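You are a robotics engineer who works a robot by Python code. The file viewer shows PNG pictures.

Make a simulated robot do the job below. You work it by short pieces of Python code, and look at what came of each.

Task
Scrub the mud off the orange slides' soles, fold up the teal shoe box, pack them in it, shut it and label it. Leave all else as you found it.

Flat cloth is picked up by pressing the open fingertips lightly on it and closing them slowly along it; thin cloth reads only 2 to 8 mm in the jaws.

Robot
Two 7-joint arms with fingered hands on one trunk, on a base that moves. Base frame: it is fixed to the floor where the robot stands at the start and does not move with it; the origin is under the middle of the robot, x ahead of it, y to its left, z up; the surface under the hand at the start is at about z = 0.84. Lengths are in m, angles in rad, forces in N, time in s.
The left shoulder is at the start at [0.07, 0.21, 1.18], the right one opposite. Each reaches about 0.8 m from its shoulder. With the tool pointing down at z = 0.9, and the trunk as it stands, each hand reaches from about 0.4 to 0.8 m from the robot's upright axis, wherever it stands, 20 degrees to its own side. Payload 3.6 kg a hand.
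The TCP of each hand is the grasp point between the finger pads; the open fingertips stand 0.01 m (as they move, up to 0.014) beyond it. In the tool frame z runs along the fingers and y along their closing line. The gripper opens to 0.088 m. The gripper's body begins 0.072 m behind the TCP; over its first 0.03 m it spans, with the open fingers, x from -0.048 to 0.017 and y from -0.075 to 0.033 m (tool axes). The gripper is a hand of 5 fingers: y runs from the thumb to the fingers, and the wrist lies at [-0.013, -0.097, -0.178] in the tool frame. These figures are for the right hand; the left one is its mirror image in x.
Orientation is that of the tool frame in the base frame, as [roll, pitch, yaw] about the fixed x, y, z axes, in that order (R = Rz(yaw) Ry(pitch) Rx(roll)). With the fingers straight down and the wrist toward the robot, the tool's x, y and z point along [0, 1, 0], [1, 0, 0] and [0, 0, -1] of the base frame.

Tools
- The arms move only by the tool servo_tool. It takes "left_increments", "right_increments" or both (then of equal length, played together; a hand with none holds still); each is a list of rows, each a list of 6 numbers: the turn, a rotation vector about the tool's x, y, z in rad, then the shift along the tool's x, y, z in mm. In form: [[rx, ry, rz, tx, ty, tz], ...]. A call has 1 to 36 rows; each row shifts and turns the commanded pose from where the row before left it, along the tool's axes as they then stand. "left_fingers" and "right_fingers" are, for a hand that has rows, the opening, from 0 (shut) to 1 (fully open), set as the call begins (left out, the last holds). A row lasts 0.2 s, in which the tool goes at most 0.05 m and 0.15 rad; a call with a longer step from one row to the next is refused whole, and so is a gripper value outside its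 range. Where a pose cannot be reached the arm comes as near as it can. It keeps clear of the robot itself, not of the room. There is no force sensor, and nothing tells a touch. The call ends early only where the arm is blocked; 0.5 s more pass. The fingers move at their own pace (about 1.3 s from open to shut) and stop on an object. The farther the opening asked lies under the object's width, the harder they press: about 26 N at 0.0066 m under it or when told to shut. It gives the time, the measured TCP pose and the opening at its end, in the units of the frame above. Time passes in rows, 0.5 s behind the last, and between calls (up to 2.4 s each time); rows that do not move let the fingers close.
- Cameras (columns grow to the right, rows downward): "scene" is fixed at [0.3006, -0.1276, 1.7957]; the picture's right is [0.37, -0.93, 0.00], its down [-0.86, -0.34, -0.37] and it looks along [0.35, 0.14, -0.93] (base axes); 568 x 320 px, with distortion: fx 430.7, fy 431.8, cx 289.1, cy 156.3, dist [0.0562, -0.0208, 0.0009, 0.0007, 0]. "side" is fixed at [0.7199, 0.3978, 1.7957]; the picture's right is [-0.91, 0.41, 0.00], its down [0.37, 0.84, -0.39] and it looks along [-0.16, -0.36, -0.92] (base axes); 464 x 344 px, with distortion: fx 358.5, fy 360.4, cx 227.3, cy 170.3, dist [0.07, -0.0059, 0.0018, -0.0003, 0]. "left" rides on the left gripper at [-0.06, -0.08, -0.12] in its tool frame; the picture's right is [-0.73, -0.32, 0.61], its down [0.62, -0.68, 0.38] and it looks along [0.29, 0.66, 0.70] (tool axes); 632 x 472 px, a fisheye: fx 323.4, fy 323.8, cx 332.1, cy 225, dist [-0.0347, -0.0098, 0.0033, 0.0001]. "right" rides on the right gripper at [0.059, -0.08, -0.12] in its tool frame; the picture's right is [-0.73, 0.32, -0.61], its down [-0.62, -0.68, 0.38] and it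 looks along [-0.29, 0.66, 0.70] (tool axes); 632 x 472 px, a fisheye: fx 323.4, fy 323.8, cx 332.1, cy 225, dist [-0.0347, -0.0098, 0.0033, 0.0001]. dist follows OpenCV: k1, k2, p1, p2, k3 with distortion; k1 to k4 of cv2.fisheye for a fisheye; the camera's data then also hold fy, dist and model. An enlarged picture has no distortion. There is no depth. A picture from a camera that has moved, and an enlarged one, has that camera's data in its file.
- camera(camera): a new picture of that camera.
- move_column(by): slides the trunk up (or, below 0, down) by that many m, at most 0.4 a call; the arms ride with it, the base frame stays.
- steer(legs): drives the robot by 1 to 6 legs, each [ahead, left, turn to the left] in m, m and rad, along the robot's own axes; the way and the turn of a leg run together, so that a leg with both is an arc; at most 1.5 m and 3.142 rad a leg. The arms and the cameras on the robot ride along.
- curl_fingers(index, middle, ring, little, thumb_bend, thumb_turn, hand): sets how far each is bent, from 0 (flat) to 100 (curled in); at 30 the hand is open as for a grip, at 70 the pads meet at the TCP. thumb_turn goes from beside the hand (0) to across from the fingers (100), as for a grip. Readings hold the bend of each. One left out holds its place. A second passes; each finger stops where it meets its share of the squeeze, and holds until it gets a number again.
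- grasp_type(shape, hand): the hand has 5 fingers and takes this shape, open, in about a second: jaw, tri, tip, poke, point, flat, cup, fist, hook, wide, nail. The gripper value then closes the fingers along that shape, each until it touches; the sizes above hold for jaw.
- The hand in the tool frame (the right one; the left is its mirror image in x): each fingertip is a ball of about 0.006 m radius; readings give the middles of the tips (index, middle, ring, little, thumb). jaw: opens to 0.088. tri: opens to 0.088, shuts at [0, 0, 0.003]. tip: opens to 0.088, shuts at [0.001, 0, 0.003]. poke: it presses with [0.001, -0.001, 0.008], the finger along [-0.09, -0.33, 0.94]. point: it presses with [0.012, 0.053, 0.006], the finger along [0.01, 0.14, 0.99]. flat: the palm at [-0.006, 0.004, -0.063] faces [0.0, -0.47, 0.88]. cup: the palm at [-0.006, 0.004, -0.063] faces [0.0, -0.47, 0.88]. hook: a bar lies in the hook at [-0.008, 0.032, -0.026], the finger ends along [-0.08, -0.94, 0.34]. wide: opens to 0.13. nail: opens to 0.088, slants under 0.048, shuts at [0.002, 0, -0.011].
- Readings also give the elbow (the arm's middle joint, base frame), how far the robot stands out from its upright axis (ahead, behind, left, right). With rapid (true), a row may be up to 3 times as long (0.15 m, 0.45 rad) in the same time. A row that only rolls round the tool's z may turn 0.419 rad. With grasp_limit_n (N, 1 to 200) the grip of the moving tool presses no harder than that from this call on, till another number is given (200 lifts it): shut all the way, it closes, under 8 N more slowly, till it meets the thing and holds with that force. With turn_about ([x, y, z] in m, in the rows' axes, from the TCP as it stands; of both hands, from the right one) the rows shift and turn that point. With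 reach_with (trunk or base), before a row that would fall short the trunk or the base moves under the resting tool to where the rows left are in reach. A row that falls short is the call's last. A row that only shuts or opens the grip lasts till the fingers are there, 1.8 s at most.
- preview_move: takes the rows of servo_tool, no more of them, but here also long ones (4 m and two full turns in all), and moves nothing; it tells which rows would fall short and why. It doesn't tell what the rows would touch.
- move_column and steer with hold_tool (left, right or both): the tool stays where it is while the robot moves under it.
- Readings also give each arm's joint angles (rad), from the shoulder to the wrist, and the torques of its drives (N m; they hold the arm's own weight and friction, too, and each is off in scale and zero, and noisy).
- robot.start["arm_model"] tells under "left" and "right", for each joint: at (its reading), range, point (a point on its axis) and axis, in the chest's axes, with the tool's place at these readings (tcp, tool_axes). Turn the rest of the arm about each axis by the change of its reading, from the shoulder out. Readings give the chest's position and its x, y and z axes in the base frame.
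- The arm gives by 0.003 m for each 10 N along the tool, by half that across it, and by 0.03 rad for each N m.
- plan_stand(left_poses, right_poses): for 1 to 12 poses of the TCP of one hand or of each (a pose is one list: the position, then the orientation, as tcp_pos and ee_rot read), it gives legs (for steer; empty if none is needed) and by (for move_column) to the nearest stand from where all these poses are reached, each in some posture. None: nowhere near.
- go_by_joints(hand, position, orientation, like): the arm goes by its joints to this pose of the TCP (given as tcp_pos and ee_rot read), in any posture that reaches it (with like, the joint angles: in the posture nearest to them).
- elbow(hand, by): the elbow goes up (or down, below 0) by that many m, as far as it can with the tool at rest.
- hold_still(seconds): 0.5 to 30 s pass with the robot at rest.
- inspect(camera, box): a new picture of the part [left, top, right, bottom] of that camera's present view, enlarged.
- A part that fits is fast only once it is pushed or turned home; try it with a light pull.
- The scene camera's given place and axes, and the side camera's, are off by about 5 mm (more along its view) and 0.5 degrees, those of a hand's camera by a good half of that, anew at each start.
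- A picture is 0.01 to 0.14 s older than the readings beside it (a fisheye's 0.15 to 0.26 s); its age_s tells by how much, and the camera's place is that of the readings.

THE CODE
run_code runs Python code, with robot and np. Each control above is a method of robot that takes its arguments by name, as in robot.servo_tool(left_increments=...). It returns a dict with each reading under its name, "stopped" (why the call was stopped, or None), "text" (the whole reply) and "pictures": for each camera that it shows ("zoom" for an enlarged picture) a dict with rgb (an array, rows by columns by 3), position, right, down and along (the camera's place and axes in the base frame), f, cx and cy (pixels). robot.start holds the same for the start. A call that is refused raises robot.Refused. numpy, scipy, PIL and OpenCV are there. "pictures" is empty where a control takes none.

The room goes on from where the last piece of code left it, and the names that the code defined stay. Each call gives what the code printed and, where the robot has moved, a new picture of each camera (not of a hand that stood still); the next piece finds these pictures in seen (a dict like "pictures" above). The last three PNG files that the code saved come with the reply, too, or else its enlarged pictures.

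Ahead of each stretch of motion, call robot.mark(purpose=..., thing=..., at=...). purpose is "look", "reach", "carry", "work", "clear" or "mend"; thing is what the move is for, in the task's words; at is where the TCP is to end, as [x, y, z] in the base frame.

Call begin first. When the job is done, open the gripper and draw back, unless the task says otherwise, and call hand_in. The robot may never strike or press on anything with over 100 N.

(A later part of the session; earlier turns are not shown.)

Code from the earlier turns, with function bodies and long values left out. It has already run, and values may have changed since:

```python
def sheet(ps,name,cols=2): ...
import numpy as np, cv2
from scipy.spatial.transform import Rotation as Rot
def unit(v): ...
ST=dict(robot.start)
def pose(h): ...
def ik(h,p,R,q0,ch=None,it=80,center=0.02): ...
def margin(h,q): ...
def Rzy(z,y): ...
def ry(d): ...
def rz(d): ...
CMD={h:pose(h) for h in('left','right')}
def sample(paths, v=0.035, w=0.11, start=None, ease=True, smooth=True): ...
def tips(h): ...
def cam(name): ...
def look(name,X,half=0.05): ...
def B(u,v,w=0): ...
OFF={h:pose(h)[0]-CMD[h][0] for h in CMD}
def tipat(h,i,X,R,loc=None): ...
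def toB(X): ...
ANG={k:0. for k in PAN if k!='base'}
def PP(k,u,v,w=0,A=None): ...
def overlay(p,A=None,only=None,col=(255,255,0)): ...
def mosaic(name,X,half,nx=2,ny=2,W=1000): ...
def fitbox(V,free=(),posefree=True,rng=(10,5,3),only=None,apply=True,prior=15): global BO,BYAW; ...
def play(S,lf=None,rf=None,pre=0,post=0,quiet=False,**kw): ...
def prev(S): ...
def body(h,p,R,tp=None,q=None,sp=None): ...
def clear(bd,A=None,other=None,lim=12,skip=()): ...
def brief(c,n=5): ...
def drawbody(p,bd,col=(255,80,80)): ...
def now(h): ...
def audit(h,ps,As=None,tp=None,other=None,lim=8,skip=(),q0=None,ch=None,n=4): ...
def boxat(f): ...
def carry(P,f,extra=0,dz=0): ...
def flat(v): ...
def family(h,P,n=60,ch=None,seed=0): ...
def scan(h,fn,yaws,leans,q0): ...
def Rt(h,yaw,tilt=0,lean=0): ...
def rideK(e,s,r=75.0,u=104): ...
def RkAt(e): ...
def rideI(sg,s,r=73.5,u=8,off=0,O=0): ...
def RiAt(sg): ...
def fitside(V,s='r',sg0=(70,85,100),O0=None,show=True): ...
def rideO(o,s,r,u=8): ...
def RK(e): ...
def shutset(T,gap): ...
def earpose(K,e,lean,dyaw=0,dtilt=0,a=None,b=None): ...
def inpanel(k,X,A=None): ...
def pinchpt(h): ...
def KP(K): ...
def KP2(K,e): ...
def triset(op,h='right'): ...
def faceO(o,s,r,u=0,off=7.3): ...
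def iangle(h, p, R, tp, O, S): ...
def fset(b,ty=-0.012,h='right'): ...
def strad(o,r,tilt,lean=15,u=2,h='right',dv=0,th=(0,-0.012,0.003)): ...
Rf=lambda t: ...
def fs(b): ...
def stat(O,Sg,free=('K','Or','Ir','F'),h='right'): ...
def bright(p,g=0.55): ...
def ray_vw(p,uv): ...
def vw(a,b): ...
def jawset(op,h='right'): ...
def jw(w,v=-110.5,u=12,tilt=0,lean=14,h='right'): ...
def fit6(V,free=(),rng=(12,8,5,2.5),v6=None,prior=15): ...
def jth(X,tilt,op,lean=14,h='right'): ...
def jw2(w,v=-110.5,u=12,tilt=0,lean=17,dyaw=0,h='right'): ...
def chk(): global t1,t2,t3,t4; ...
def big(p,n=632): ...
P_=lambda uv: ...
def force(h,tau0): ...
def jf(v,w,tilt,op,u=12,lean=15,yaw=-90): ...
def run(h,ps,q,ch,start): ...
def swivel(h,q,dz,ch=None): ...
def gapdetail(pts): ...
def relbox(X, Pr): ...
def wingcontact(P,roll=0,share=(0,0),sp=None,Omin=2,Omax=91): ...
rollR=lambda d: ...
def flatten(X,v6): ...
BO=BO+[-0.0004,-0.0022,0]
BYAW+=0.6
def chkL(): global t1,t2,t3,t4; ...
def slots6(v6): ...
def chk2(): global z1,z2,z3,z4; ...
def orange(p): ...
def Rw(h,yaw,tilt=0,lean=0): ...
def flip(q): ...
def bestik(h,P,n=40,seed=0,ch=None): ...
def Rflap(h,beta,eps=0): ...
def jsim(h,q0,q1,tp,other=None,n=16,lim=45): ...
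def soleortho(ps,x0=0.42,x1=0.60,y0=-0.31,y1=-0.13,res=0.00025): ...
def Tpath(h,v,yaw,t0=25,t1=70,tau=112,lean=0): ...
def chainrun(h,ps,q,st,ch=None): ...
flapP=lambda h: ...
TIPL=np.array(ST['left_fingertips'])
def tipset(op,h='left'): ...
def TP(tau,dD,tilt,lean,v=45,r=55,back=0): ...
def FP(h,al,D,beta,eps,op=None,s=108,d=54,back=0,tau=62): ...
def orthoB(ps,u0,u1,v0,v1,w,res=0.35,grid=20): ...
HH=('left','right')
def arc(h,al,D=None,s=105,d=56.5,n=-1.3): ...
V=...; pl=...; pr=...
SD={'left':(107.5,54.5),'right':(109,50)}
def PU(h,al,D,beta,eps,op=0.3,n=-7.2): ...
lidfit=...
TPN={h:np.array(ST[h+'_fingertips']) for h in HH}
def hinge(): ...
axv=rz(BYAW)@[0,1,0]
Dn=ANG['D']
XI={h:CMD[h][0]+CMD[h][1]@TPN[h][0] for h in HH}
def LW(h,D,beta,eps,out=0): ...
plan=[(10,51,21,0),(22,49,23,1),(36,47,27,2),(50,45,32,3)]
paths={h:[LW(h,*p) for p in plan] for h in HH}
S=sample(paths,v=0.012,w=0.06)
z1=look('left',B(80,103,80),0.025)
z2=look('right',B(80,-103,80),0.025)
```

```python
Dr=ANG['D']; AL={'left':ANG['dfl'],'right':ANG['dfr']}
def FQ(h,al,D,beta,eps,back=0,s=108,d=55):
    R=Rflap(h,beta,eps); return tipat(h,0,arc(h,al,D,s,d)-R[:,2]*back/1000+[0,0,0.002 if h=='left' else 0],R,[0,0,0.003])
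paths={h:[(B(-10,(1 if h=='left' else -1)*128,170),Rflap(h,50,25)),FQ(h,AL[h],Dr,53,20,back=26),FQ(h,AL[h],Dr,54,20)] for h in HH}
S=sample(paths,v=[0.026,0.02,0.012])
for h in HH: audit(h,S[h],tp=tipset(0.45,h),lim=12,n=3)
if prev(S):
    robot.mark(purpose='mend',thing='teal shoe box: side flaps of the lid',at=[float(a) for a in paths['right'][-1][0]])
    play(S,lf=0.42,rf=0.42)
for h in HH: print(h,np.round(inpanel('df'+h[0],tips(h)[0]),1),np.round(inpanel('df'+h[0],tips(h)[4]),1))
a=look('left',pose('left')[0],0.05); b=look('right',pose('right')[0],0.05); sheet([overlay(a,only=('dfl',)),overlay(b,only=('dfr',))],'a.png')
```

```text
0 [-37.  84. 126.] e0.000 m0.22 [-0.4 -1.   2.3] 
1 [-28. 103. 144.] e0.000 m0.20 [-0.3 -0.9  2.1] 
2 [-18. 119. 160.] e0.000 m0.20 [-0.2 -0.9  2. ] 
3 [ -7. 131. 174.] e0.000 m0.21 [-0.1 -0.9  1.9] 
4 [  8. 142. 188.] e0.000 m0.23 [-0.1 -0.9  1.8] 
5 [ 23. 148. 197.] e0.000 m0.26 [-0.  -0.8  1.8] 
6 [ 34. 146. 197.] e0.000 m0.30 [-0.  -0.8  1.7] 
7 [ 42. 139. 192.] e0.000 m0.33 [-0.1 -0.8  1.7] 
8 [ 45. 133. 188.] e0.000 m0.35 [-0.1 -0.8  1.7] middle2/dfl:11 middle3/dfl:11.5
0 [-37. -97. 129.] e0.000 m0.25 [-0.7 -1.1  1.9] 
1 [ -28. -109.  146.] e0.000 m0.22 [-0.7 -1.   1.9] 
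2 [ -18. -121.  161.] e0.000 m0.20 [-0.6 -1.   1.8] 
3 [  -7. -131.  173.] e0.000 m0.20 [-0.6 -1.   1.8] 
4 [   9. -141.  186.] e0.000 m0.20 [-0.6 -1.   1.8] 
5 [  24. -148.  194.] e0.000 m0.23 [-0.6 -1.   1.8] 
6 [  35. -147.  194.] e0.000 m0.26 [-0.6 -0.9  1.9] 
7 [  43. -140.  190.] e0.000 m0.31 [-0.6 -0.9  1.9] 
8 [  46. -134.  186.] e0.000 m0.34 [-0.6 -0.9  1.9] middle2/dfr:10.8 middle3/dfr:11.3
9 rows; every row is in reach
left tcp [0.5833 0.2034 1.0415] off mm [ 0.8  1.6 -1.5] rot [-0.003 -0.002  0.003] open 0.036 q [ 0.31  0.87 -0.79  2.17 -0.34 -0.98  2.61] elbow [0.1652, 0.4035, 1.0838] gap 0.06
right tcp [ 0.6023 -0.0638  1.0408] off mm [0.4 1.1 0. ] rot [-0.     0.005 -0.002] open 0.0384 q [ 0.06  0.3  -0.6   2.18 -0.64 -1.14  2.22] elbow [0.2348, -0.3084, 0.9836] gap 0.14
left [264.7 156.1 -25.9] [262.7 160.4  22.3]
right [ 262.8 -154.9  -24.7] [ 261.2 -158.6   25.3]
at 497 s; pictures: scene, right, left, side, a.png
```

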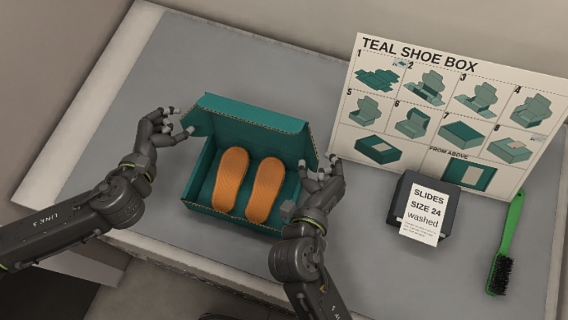

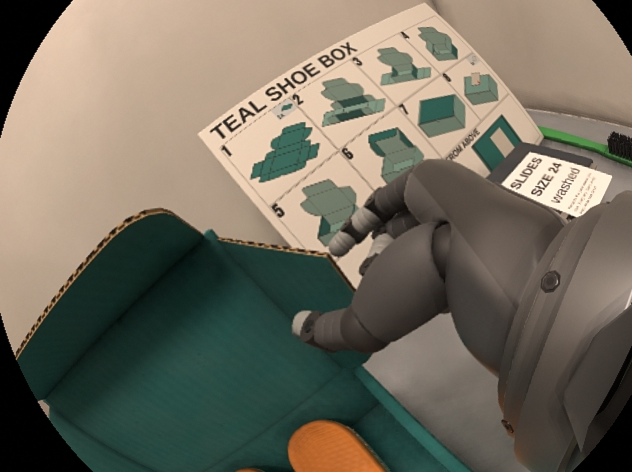

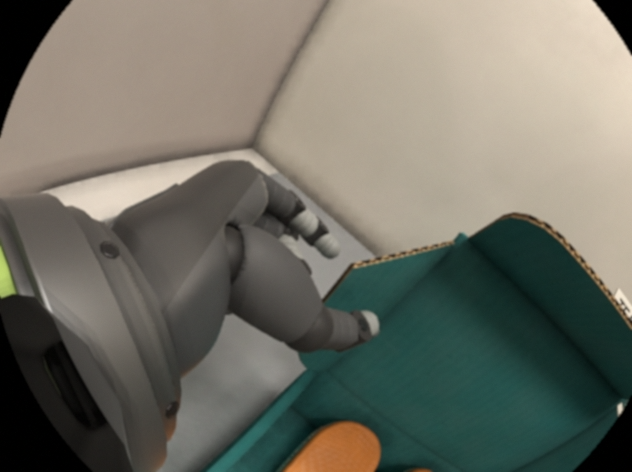

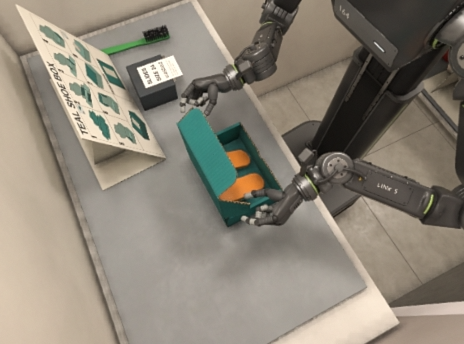

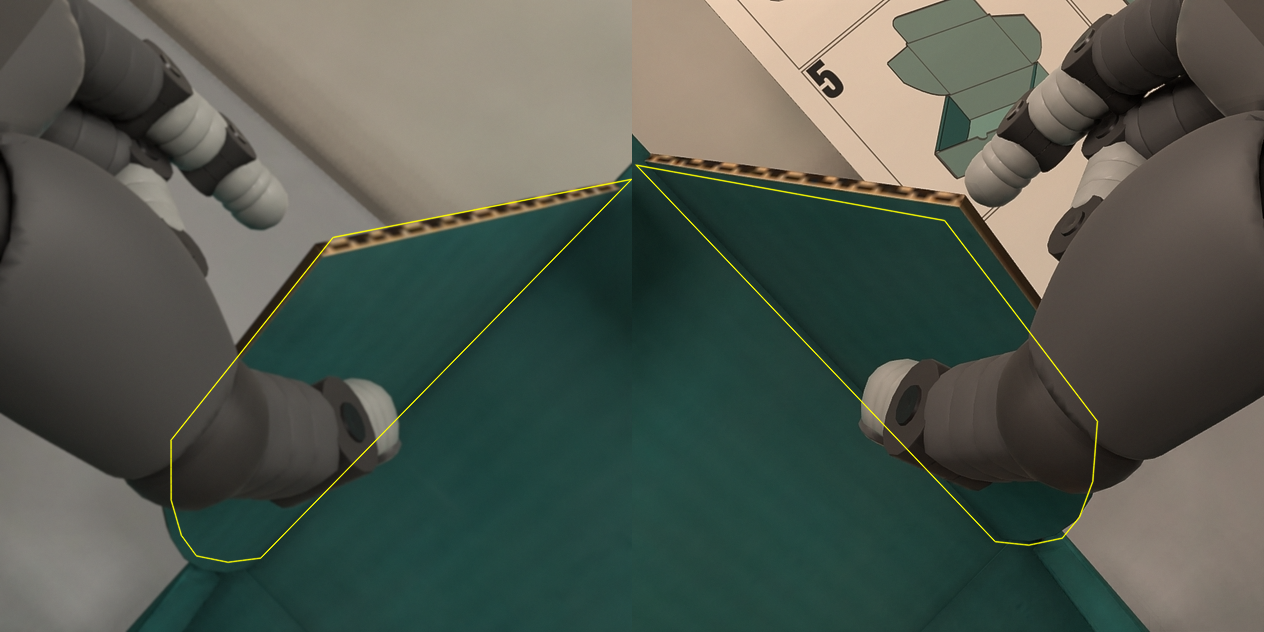

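```python
plan=[(72,Dr,57,20),(88,Dr,60,20),(105,Dr+2,61,20)]
paths={h:[FQ(h,*p) for p in plan] for h in HH}
robot.mark(purpose='mend',thing='teal shoe box: fold the side flaps of the lid',at=[float(a) for a in paths['right'][-1][0]])
S=sample(paths,v=0.009,w=0.06)
bl=body('left',*paths['left'][-1],tp=tipset(0.02)); print(brief(clear(body('right',*paths['right'][-1],tp=tipset(0.02,'right')),{'dfr':105},other=bl,lim=100,skip=('D','T','dfr','dfl','K','Or','Ir','Sr','F','fer','ker','inB0','inB1','inB2')),3))
if prev(S):
    play({h:[CMD[h]] for h in HH},lf=0.0,rf=0.0,grasp_limit_n=14,quiet=True); print(ST['left_opening'],ST['right_opening'])
    play(S)
    ANG.update(dfl=102,dfr=102,D=Dr+2); lidfit(c=(30,0,120))
    for h in HH: print(h,np.round(inpanel('df'+h[0],tips(h)[0]),1),np.round(inpanel('df'+h[0],tips(h)[4]),1),ST[h+'_bend'])
```

```text
wrist/OTHER:wrist:69.7 cam/OTHER:wrist:75.6 bracket/OTHER:wrist:86.6
7 rows; every row is in reach
0.0 0.003
left tcp [0.5744 0.1628 1.0397] off mm [-0.   4.4 -2.1] rot [-0.002  0.002  0.019] open 0.0 q [ 0.23  0.6  -0.76  2.19 -0.52 -1.21  2.48] elbow [0.1714, 0.3415, 1.0255] gap 0.13
right tcp [ 0.5883 -0.0249  1.0387] off mm [ 1.1 -2.9 -0.9] rot [-0.003  0.001 -0.016] open 0.0024 q [ 0.07  0.09 -0.7   2.09 -0.92 -1.27  2.26] elbow [0.2246, -0.2451, 0.9751] gap 0.14
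fit shift [0.14 1.42 0.2 ] {'D': (2.6, '0/0'), 'dfl': (99.7, '30/47'), 'dfr': (96.8, '22/41')} inl 248/407
[0.5465 0.067  0.8548] 4.143960264145627
left [262.  155.4  -2.5] [263.2 164.4   7.6] [67.0, 100.0, 100.0, 100.0, 70.0, 100.0]
right [ 261.7 -154.5   -4.5] [ 261.9 -162.6    5.5] [67.0, 100.0, 100.0, 100.0, 70.0, 100.0]
at 502 s; pictures: scene, right, left, side, a.png, b.png
```

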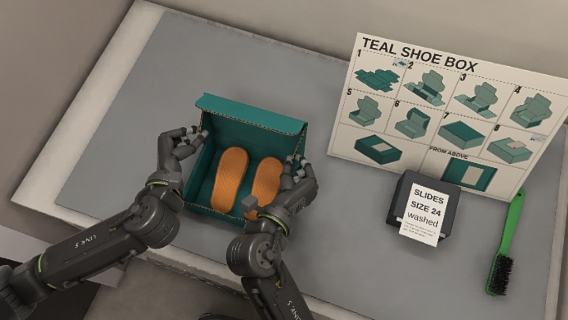

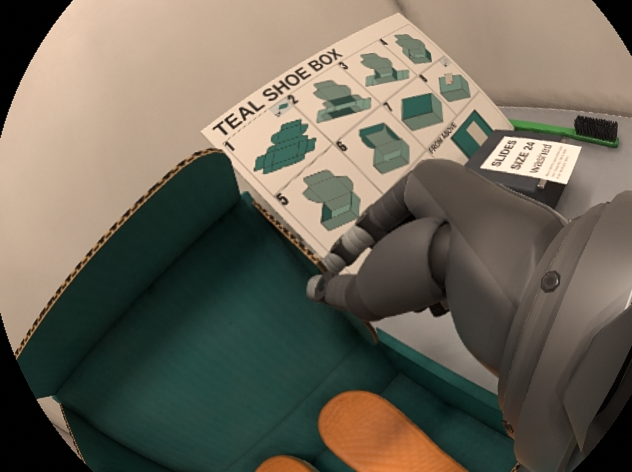

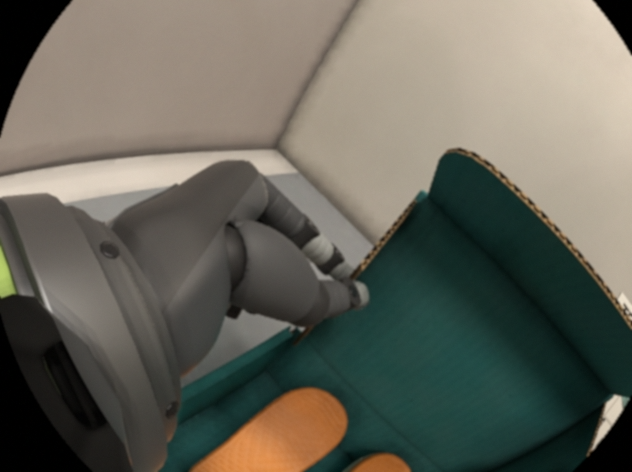

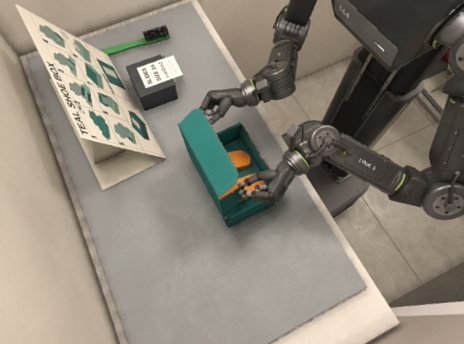

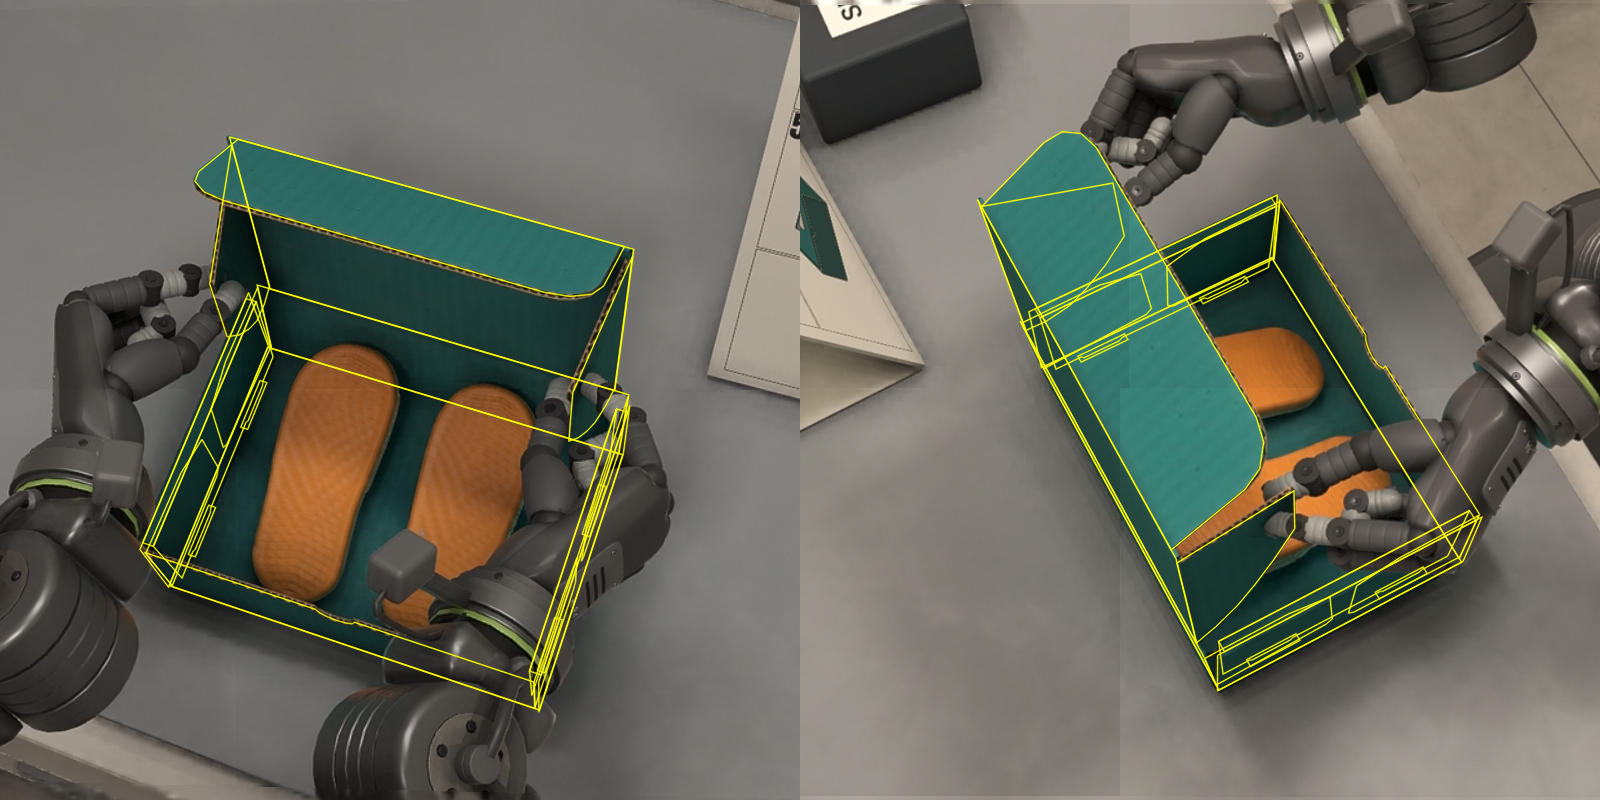

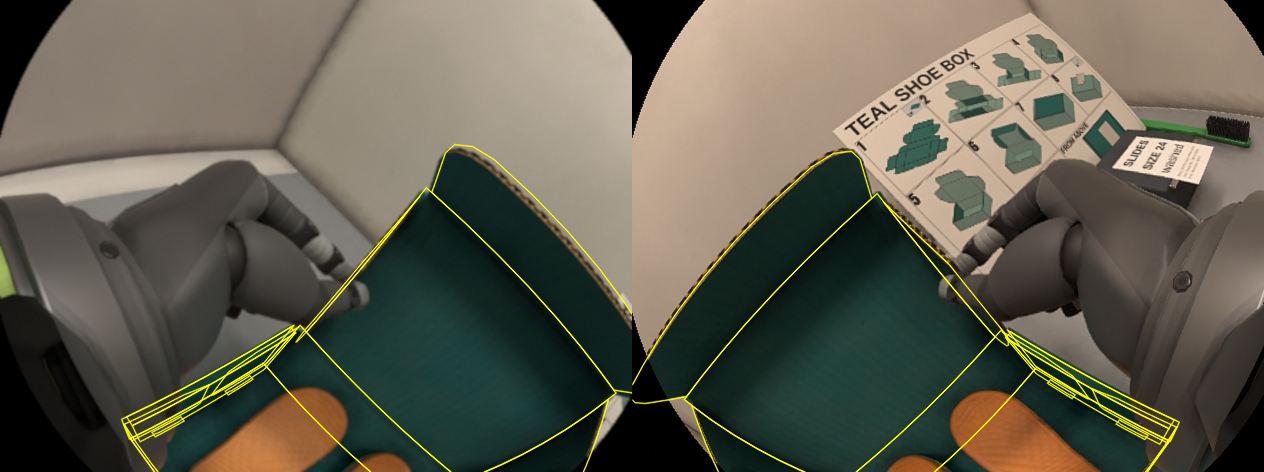

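```python
Dn=ANG['D']; axv=rz(BYAW)@[0,1,0]; H0=hinge()
XI={h:CMD[h][0]+CMD[h][1]@[0,0,0.003] for h in HH}
def LW(h,D,beta,eps,out=0):
    X=H0+Rot.from_rotvec(-axv*np.radians(D-Dn)).apply(XI[h]-H0)+axv*(1 if h=='left' else -1)*out/1000; R=Rflap(h,beta,eps); return (X-R@[0,0,0.003],R)
paths={'left':[LW('left',10,62,20,-1),LW('left',18,63,20,-1.5),LW('left',27,63,20,-1.5)],'right':[LW('right',10,62,20,-3),LW('right',18,63,20,-4),LW('right',27,63,20,-4)]}
S=sample(paths,v=0.009,w=0.06)
if prev(S):
    robot.mark(purpose='work',thing='teal shoe box: lower the lid, side flaps inside',at=[float(a) for a in paths['right'][-1][0]])
    play(S)
    ANG.update(D=25); lidfit(free=('K','D','dfl','dfr'),c=(10,0,100),rng=(12,8,5,2.5))
    for h in HH: print(h,np.round(inpanel('df'+h[0],tips(h)[0]),1),np.round(inpanel('df'+h[0],tips(h)[4]),1),ST[h+'_bend'])
```

```text
7 rows; every row is in reach
left tcp [0.5338 0.1552 1.0104] off mm [ 0.7  1.4 -0.5] rot [-0.002 -0.009  0.016] open 0.0 q [-0.    0.52 -0.69  2.22 -0.71 -1.14  2.47] elbow [0.1177, 0.311, 1.0026] gap 0.15
right tcp [ 0.5455 -0.0225  1.0108] off mm [-0.9 -1.6  2. ] rot [-0.002 -0.005 -0.012] open 0.0024 q [-0.04  0.11 -0.78  2.09 -1.07 -1.28  2.38] elbow [0.1859, -0.2526, 0.9699] gap 0.15
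fit shift [-0.97  0.47 -0.31] {'K': (86.6, '0/0'), 'D': (22.9, '0/0'), 'dfl': (103.7, '14/28'), 'dfr': (101.1, '10/19')} inl 237/342
[0.5455 0.0675 0.8548] 3.8352951714656776
left [258.8 156.2  -1.4] [260.  167.1   8.1] [67.0, 100.0, 100.0, 100.0, 70.0, 100.0]
right [ 259.9 -155.1   -3.6] [ 260.6 -164.8    6.8] [66.0, 100.0, 100.0, 100.0, 70.0, 100.0]
at 504 s; pictures: scene, right, left, side, a.png, b.png
```

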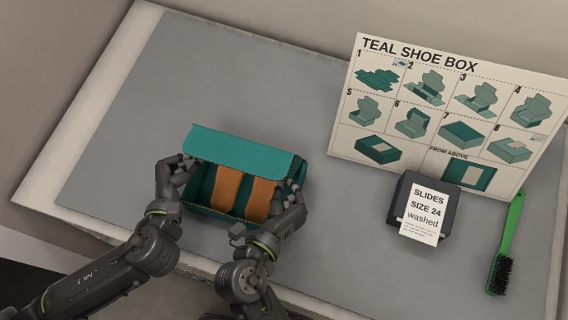

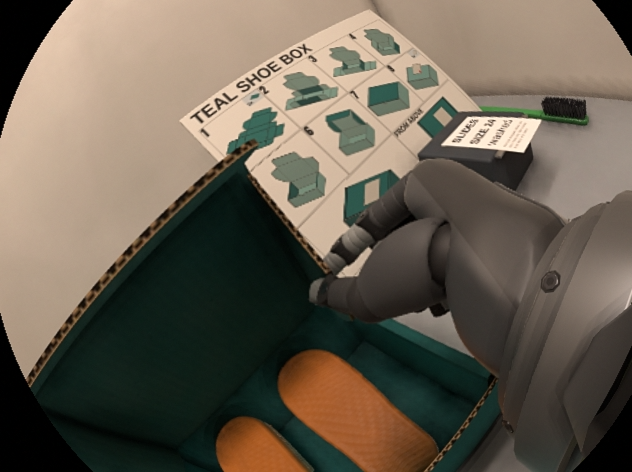

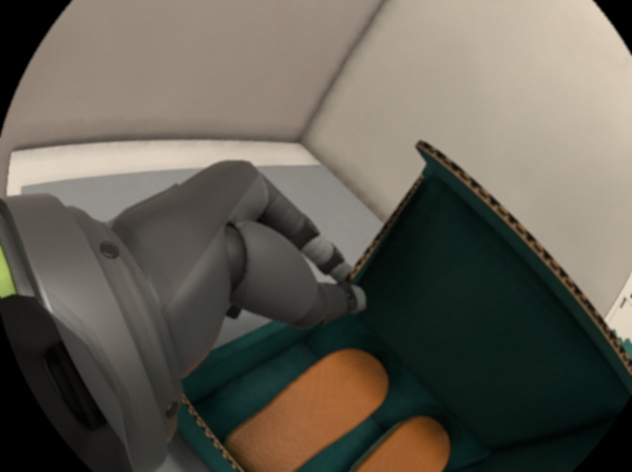

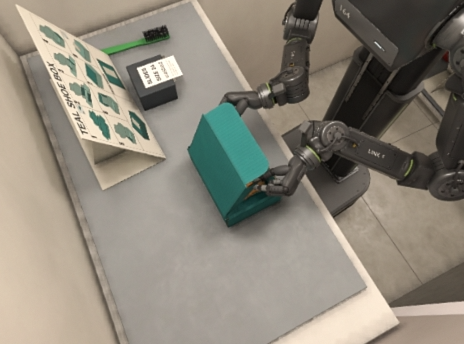

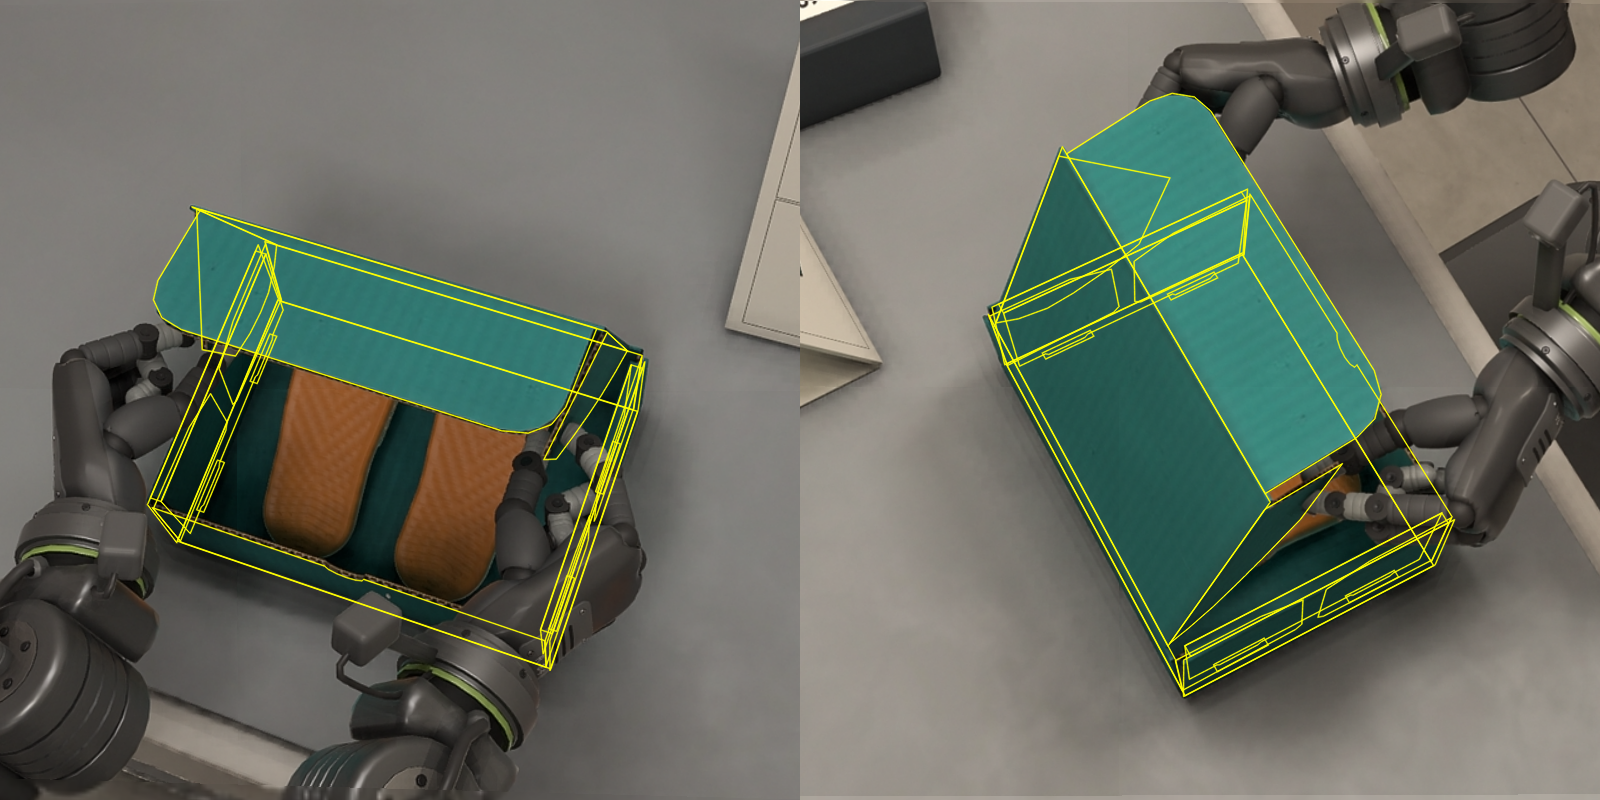

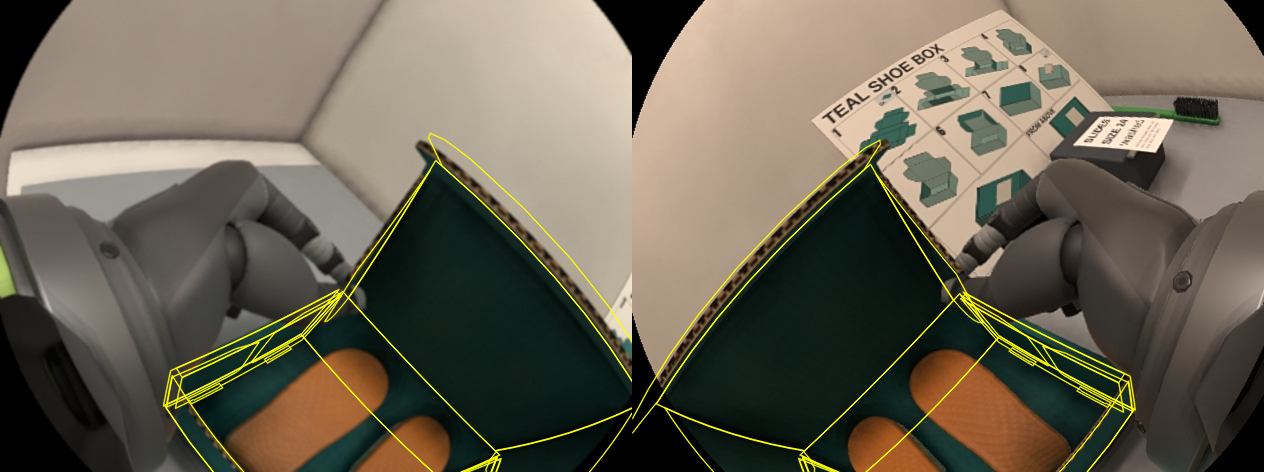

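```python
TPN={h:np.array(ST[h+'_fingertips']) for h in HH}
plan=[(36,62,22),(46,60,25),(55,58,28)]
paths={'left':[LW('left',*p,0) for p in plan],'right':[LW('right',*p,-2) for p in plan]}
for h in HH: audit(h,paths[h],As=[{'D':p[0]-3.5} for p in plan],tp=TPN[h],lim=22,n=6,skip=('dfl','dfr'))
S=sample(paths,v=0.010,w=0.06)
if prev(S):
    robot.mark(purpose='work',thing='teal shoe box: lower the lid, side flaps inside',at=[float(a) for a in paths['right'][-1][0]])
    play(S)
    ANG.update(D=51,dfl=101,dfr=99); lidfit(free=('K','D','T'),c=(0,0,90),rng=(12,8,5,2.5))
    for h in HH: print(h,np.round(inpanel('df'+h[0],tips(h)[0]),1),np.round(inpanel('df'+h[0],tips(h)[4]),1),ST[h+'_bend'])
```

```text
0 [-18.  88. 141.] e0.000 m0.29 [-0.7 -0.9  2.2] 
1 [-28.  88. 122.] e0.000 m0.29 [-0.6 -0.9  2.1] 
2 [-33.  88. 104.] e0.000 m0.31 [-0.5 -0.8  1.9] little1/Sl:11.5 little1/Ol:11.9 little2/Sl:12.1 little2/Ol:12.7 little3/Sl:15.5 ring1/Sl:15.6
0 [-16. -90. 139.] e0.000 m0.35 [-1.1 -1.   2.3] 
1 [-25. -90. 120.] e0.000 m0.34 [-1.1 -1.   2.2] 
2 [-31. -91. 102.] e0.000 m0.36 [-1.1 -1.   2.2] little2/Sr:12.3 little1/Sr:12.4 little1/Or:12.5 little2/Or:12.9 little3/Sr:14.3 little3/Or:15.1
7 rows; every row is in reach
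left tcp [0.5061 0.1536 0.9569] off mm [-0.2  0.1 -1.7] rot [-0.009 -0.01   0.015] open 0.0 q [-0.07  0.61 -0.72  2.2  -0.65 -1.08  2.46] elbow [0.0938, 0.3314, 1.0144] gap 0.12
right tcp [ 0.52  -0.026  0.958] off mm [-0.8 -1.1  1. ] rot [-0.005 -0.007 -0.012] open 0.0031 q [-0.11  0.18 -0.8   2.07 -1.   -1.25  2.35] elbow [0.1714, -0.2803, 0.9735] gap 0.12
fit shift [0.89 0.01 0.4 ] {'K': (87.5, '0/0'), 'D': (47.6, '0/0'), 'T': (56.5, '134/155')} inl 266/371
[0.5464 0.0675 0.8548] 4.2305168964671385
left [252.  163.1  -0.1] [257.3 171.6  10.3] [68.0, 100.0, 100.0, 100.0, 69.0, 100.0]
right [ 252.8 -160.1   -3.5] [ 257.5 -169.     6.5] [67.0, 100.0, 100.0, 100.0, 70.0, 100.0]
at 506 s; pictures: scene, right, left, side, a.png, b.png
```

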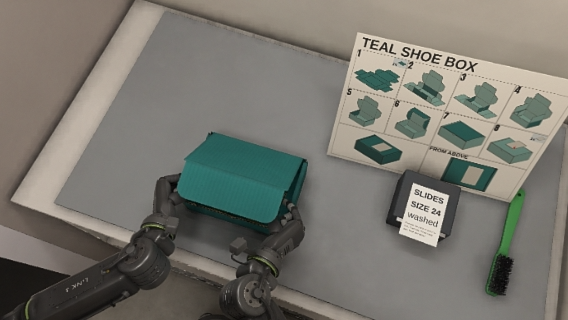

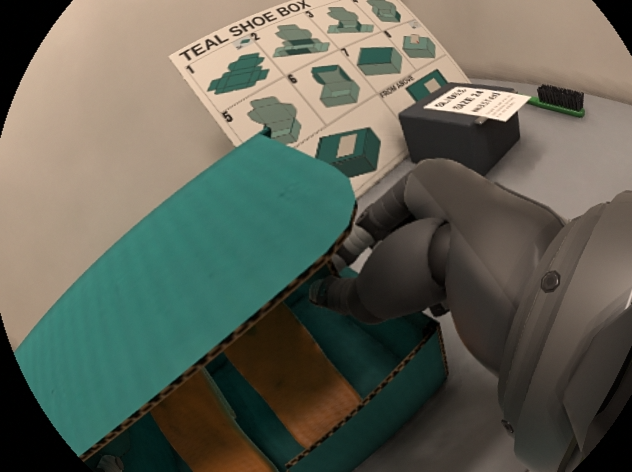

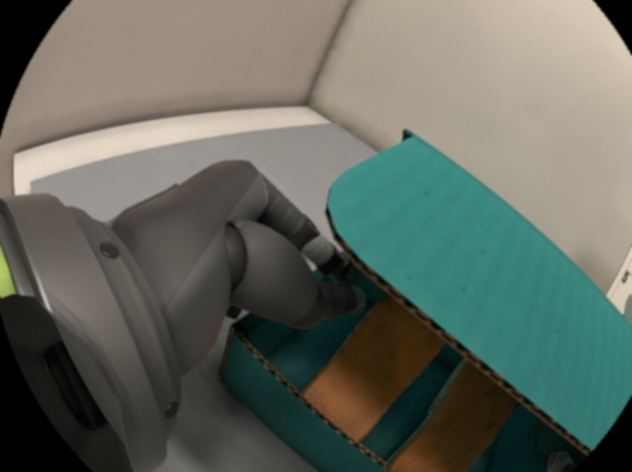

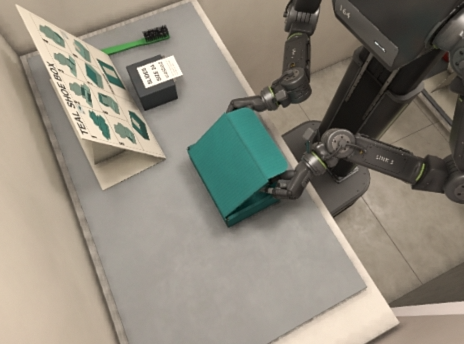

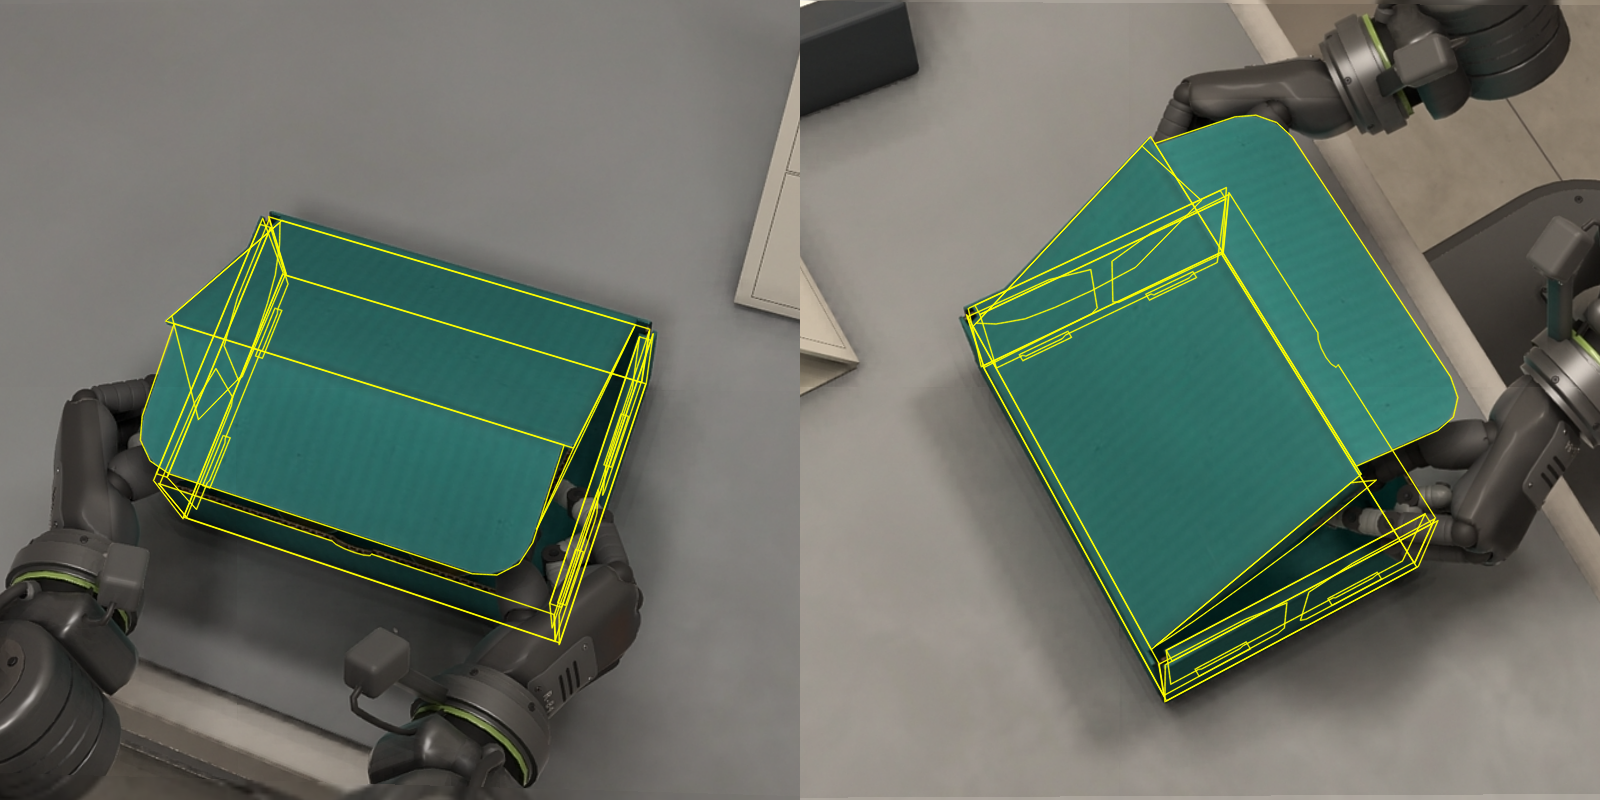

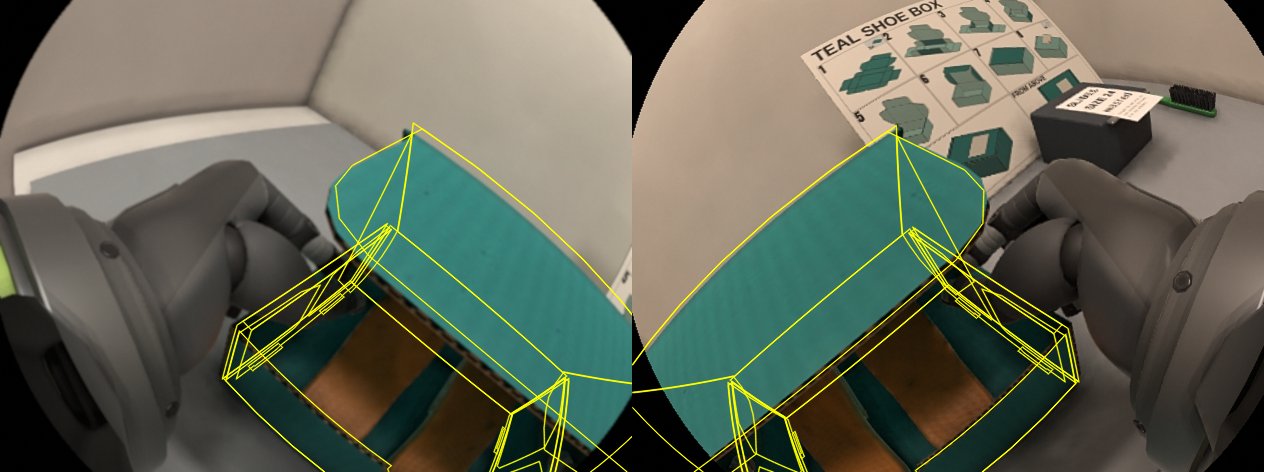

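```python
a=look('left',pose('left')[0],0.03); b=look('right',pose('right')[0],0.03); sheet([bright(a),bright(b)],'a.png')
c=look('side',pose('left')[0]+[0.03,0,0],0.06); d=look('scene',pose('right')[0]+[0.03,0,0],0.06); sheet([bright(c),bright(d)],'b.png')
e=look('left',pose('right')[0],0.05); f=look('right',pose('left')[0],0.05); sheet([bright(e),bright(f)],'c.png')
```

```text
at 506 s; pictures: a.png, b.png, c.png
```

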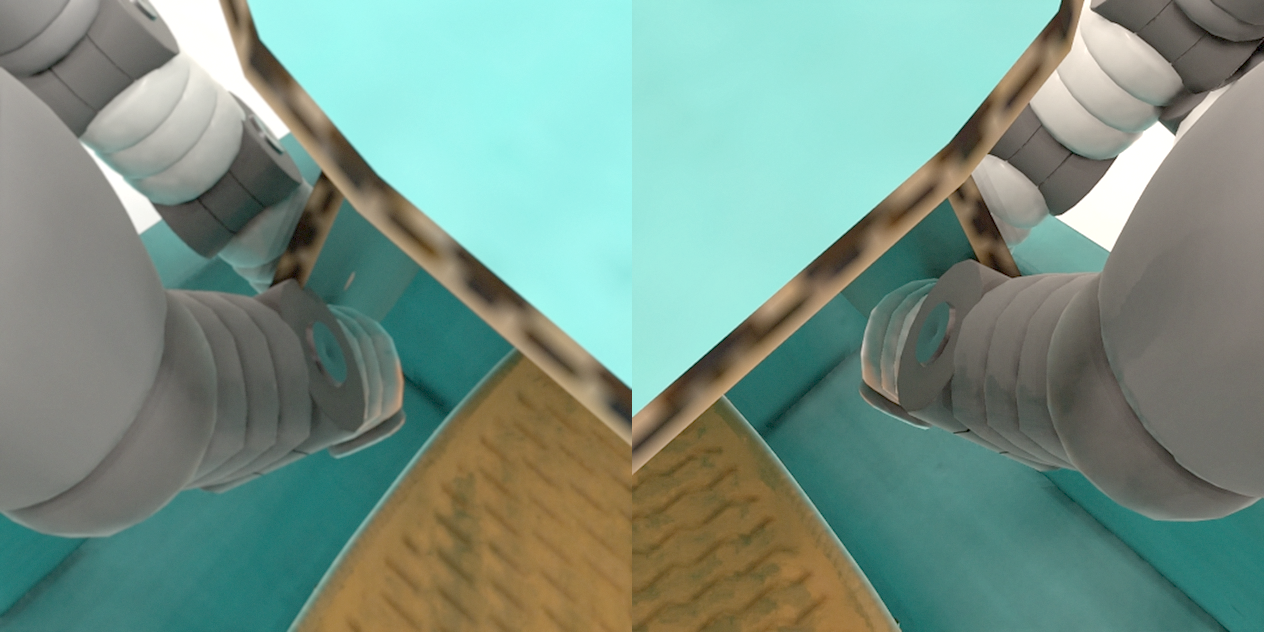

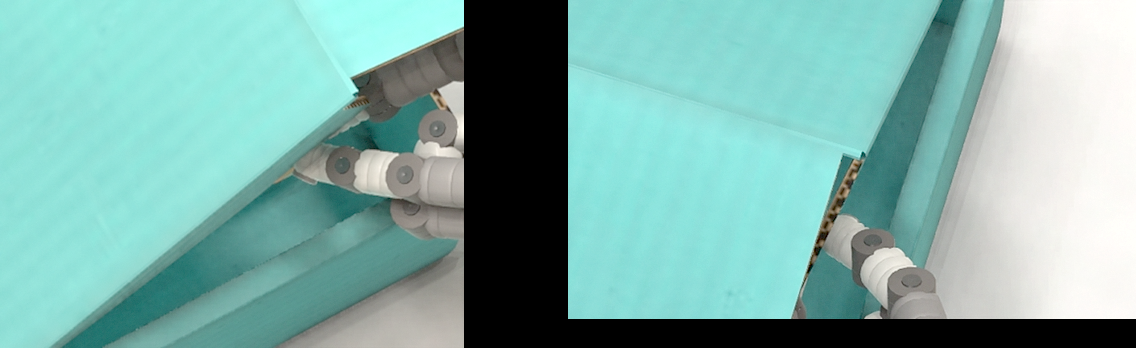

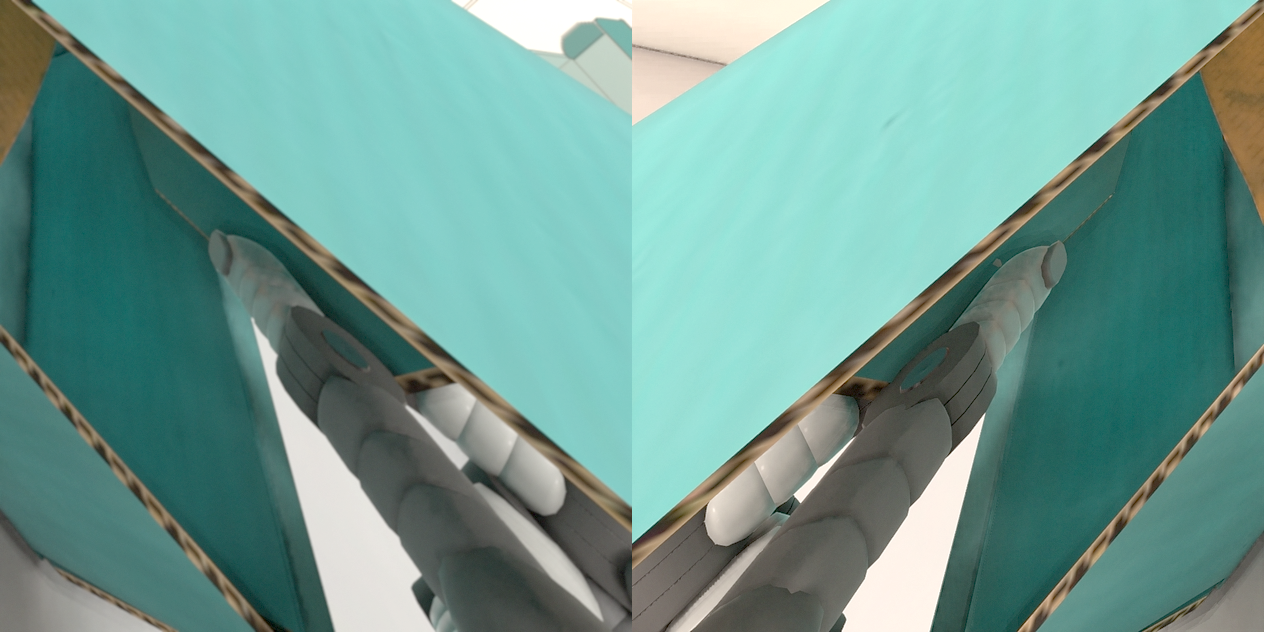

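```python
def tipset(op,h='left'):
    T=TIPL.copy(); y=0.006+0.0435*op; T[0]=[0,y,0.003]; T[4]=[0,-y,0.003]; T[1:4,2]-=0.011*(1-op)
    if h=='right': T[:,0]*=-1
    return T
from scipy.optimize import brentq
def TK(phi,tau,op=0.6,r=51,v=0,lean=-12,up=0,K=None):
    K=ANG['K'] if K is None else K; A={'K':K,'D':180-phi-K,'T':tau,'dfl':90,'dfr':90}; L=0.012+0.087*op
    th=PP('T',310+r,v,-8,A=A); s=brentq(lambda s:np.linalg.norm(PP('D',155+s,v,-8,A=A)-th)-L,80,165); ix=PP('D',155+s,v,-8,A=A)
    y=unit(ix-th); z=np.cross(rz(BYAW)@[0,1,0],y); R=Rzy(z,y)@ry(lean)
    return tipat('left',0,(ix+th)/2-z*up/1000,R,[0,0,0.003]),A,s
tuck=[(45,56.5),(43,70),(40,85),(36,98),(31,105),(26,106),(21,104),(17,101)]
q=np.array([0.9,0.7,-1.0,1.9,0.6,-1.1,1.0])
for op in(0.62,):
  for ph,ta in tuck:
    P,A,s=TK(ph,ta,op); q,e1,e2=ik('left',*P,q,it=40); tp=tipset(op)
    print((ph,ta),'s %.0f'%s,'tilt %.0f'%np.degrees(np.arcsin(P[1][2,1])),'tip',np.round(toB(PP('T',379,0,-2.6,A=A))[[0,2]]),'th',np.round(toB(P[0]+P[1]@tp[4])[[0,2]]),'m %.2f'%margin('left',q),np.round(q[4:],1),brief(clear(body('left',P[0]+OFF['left'],P[1],tp=tp,q=q),A,lim=14),7))
def BS(v=-36,w=42,lean=4,tilt=11,du=0,K=None): return tipat('right',0,PP('K',80+w,v,-8.6-du,A={'K':K or ANG['K']}),Rt('right',90,tilt,lean),[0,0,0.003])
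for lean in(0,5,10):
    P=BS(lean=lean); print(lean,bestik('right',P,n=20).get((-1,1,-1)),brief(clear(body('right',P[0]+OFF['right'],P[1],tp=tipset(1,'right')),lim=22),8))
```

```text
(45, 56.5) s 143 tilt -1 tip [-94. 173.] th [-79. 182.] m 0.22 [ 0.7 -1.2  1.8] thumb3/T:-1.1 index3/D:-0.6 index3/T:8 index2/D:14
(43, 70) s 141 tilt 11 tip [-93. 152.] th [-80. 164.] m 0.14 [ 0.4 -1.3  1.9] thumb3/T:-1.1 index3/D:-0.6 index3/T:9.7 middle2/T:12.3 ring1/T:12.4 ring1/D:12.7 index2/D:12.9
(40, 85) s 136 tilt 22 tip [-86. 128.] th [-78. 144.] m 0.03 [-0.  -1.4  1.8] thumb3/T:-1.1 index3/D:-0.6 middle2/T:6.1 ring1/T:6.6 middle2/D:6.8 ring1/D:6.9 ring2/T:7.3
(36, 98) s 128 tilt 29 tip [-77. 106.] th [-74. 124.] m 0.17 [-0.3 -1.2  1.4] middle2/T:-2.8 middle2/D:-1.9 thumb3/T:-1.1 ring2/T:-0.9 index3/D:-0.6 ring2/D:-0.4 ring1/D:-0
(31, 105) s 121 tilt 33 tip [-71.  89.] th [-72. 108.] m 0.23 [-0.5 -1.1  1.3] middle2/T:-7.1 middle2/D:-6.9 ring2/T:-6.5 ring2/D:-5.9 middle3/T:-5.8 little1/D:-2 little2/T:-1.6
(26, 106) s 120 tilt 38 tip [-71.  75.] th [-74.  94.] m 0.28 [-0.7 -0.9  1.3] ring2/T:-7.4 middle2/T:-7.3 middle2/D:-6.8 middle3/T:-6.8 ring2/D:-6 little1/D:-2.6 little2/T:-2.4
(21, 104) s 122 tilt 43 tip [-72.  62.] th [-76.  81.] m 0.34 [-0.9 -0.8  1.4] middle2/T:-7.4 middle2/D:-7 ring2/D:-5.4 ring2/T:-5.4 middle3/T:-4.9 little1/D:-1.3 thumb3/T:-1.1
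(17, 101) s 125 tilt 48 tip [-75.  52.] th [-79.  70.] m 0.40 [-1.1 -0.7  1.5] middle2/T:-5 middle2/D:-4.6 ring2/T:-3.2 ring2/D:-2.8 middle3/T:-2.2 thumb3/T:-1.1 ring1/D:-0.9
0 (np.float64(0.56), array([ 1.08,  0.32, -1.42,  0.97,  2.  , -0.85, -1.24]), array([ 0.45, -0.27,  1.14])) index2/inA2:-6.1 index3/inA2:-6 index2/K:-5.3 index2/D:-4.9 thumb1/K:-4.4 thumb1/D:-3.7 thumb0/D:-3.2 index3/K:-3
5 (np.float64(0.69), array([ 1.09,  0.38, -1.48,  1.09,  1.98, -0.72, -1.21]), array([ 0.45, -0.29,  1.15])) thumb1/K:-7.7 index2/K:-7.6 thumb1/D:-7.1 index2/D:-6.6 thumb0/D:-6.4 thumb2/K:-6.2 index2/inA2:-6.1 index3/inA2:-6
10 (np.float64(0.82), array([ 1.12,  0.42, -1.56,  1.19,  1.95, -0.59, -1.18]), array([ 0.45, -0.3 ,  1.15])) thumb1/D:-10 thumb0/D:-9.9 thumb1/K:-9.5 thumb2/K:-8.7 index2/K:-7.4 index2/D:-7.3 index1/D:-6.9 index3/inA2:-6
at 506 s; pictures: none, as the robot has not moved
```

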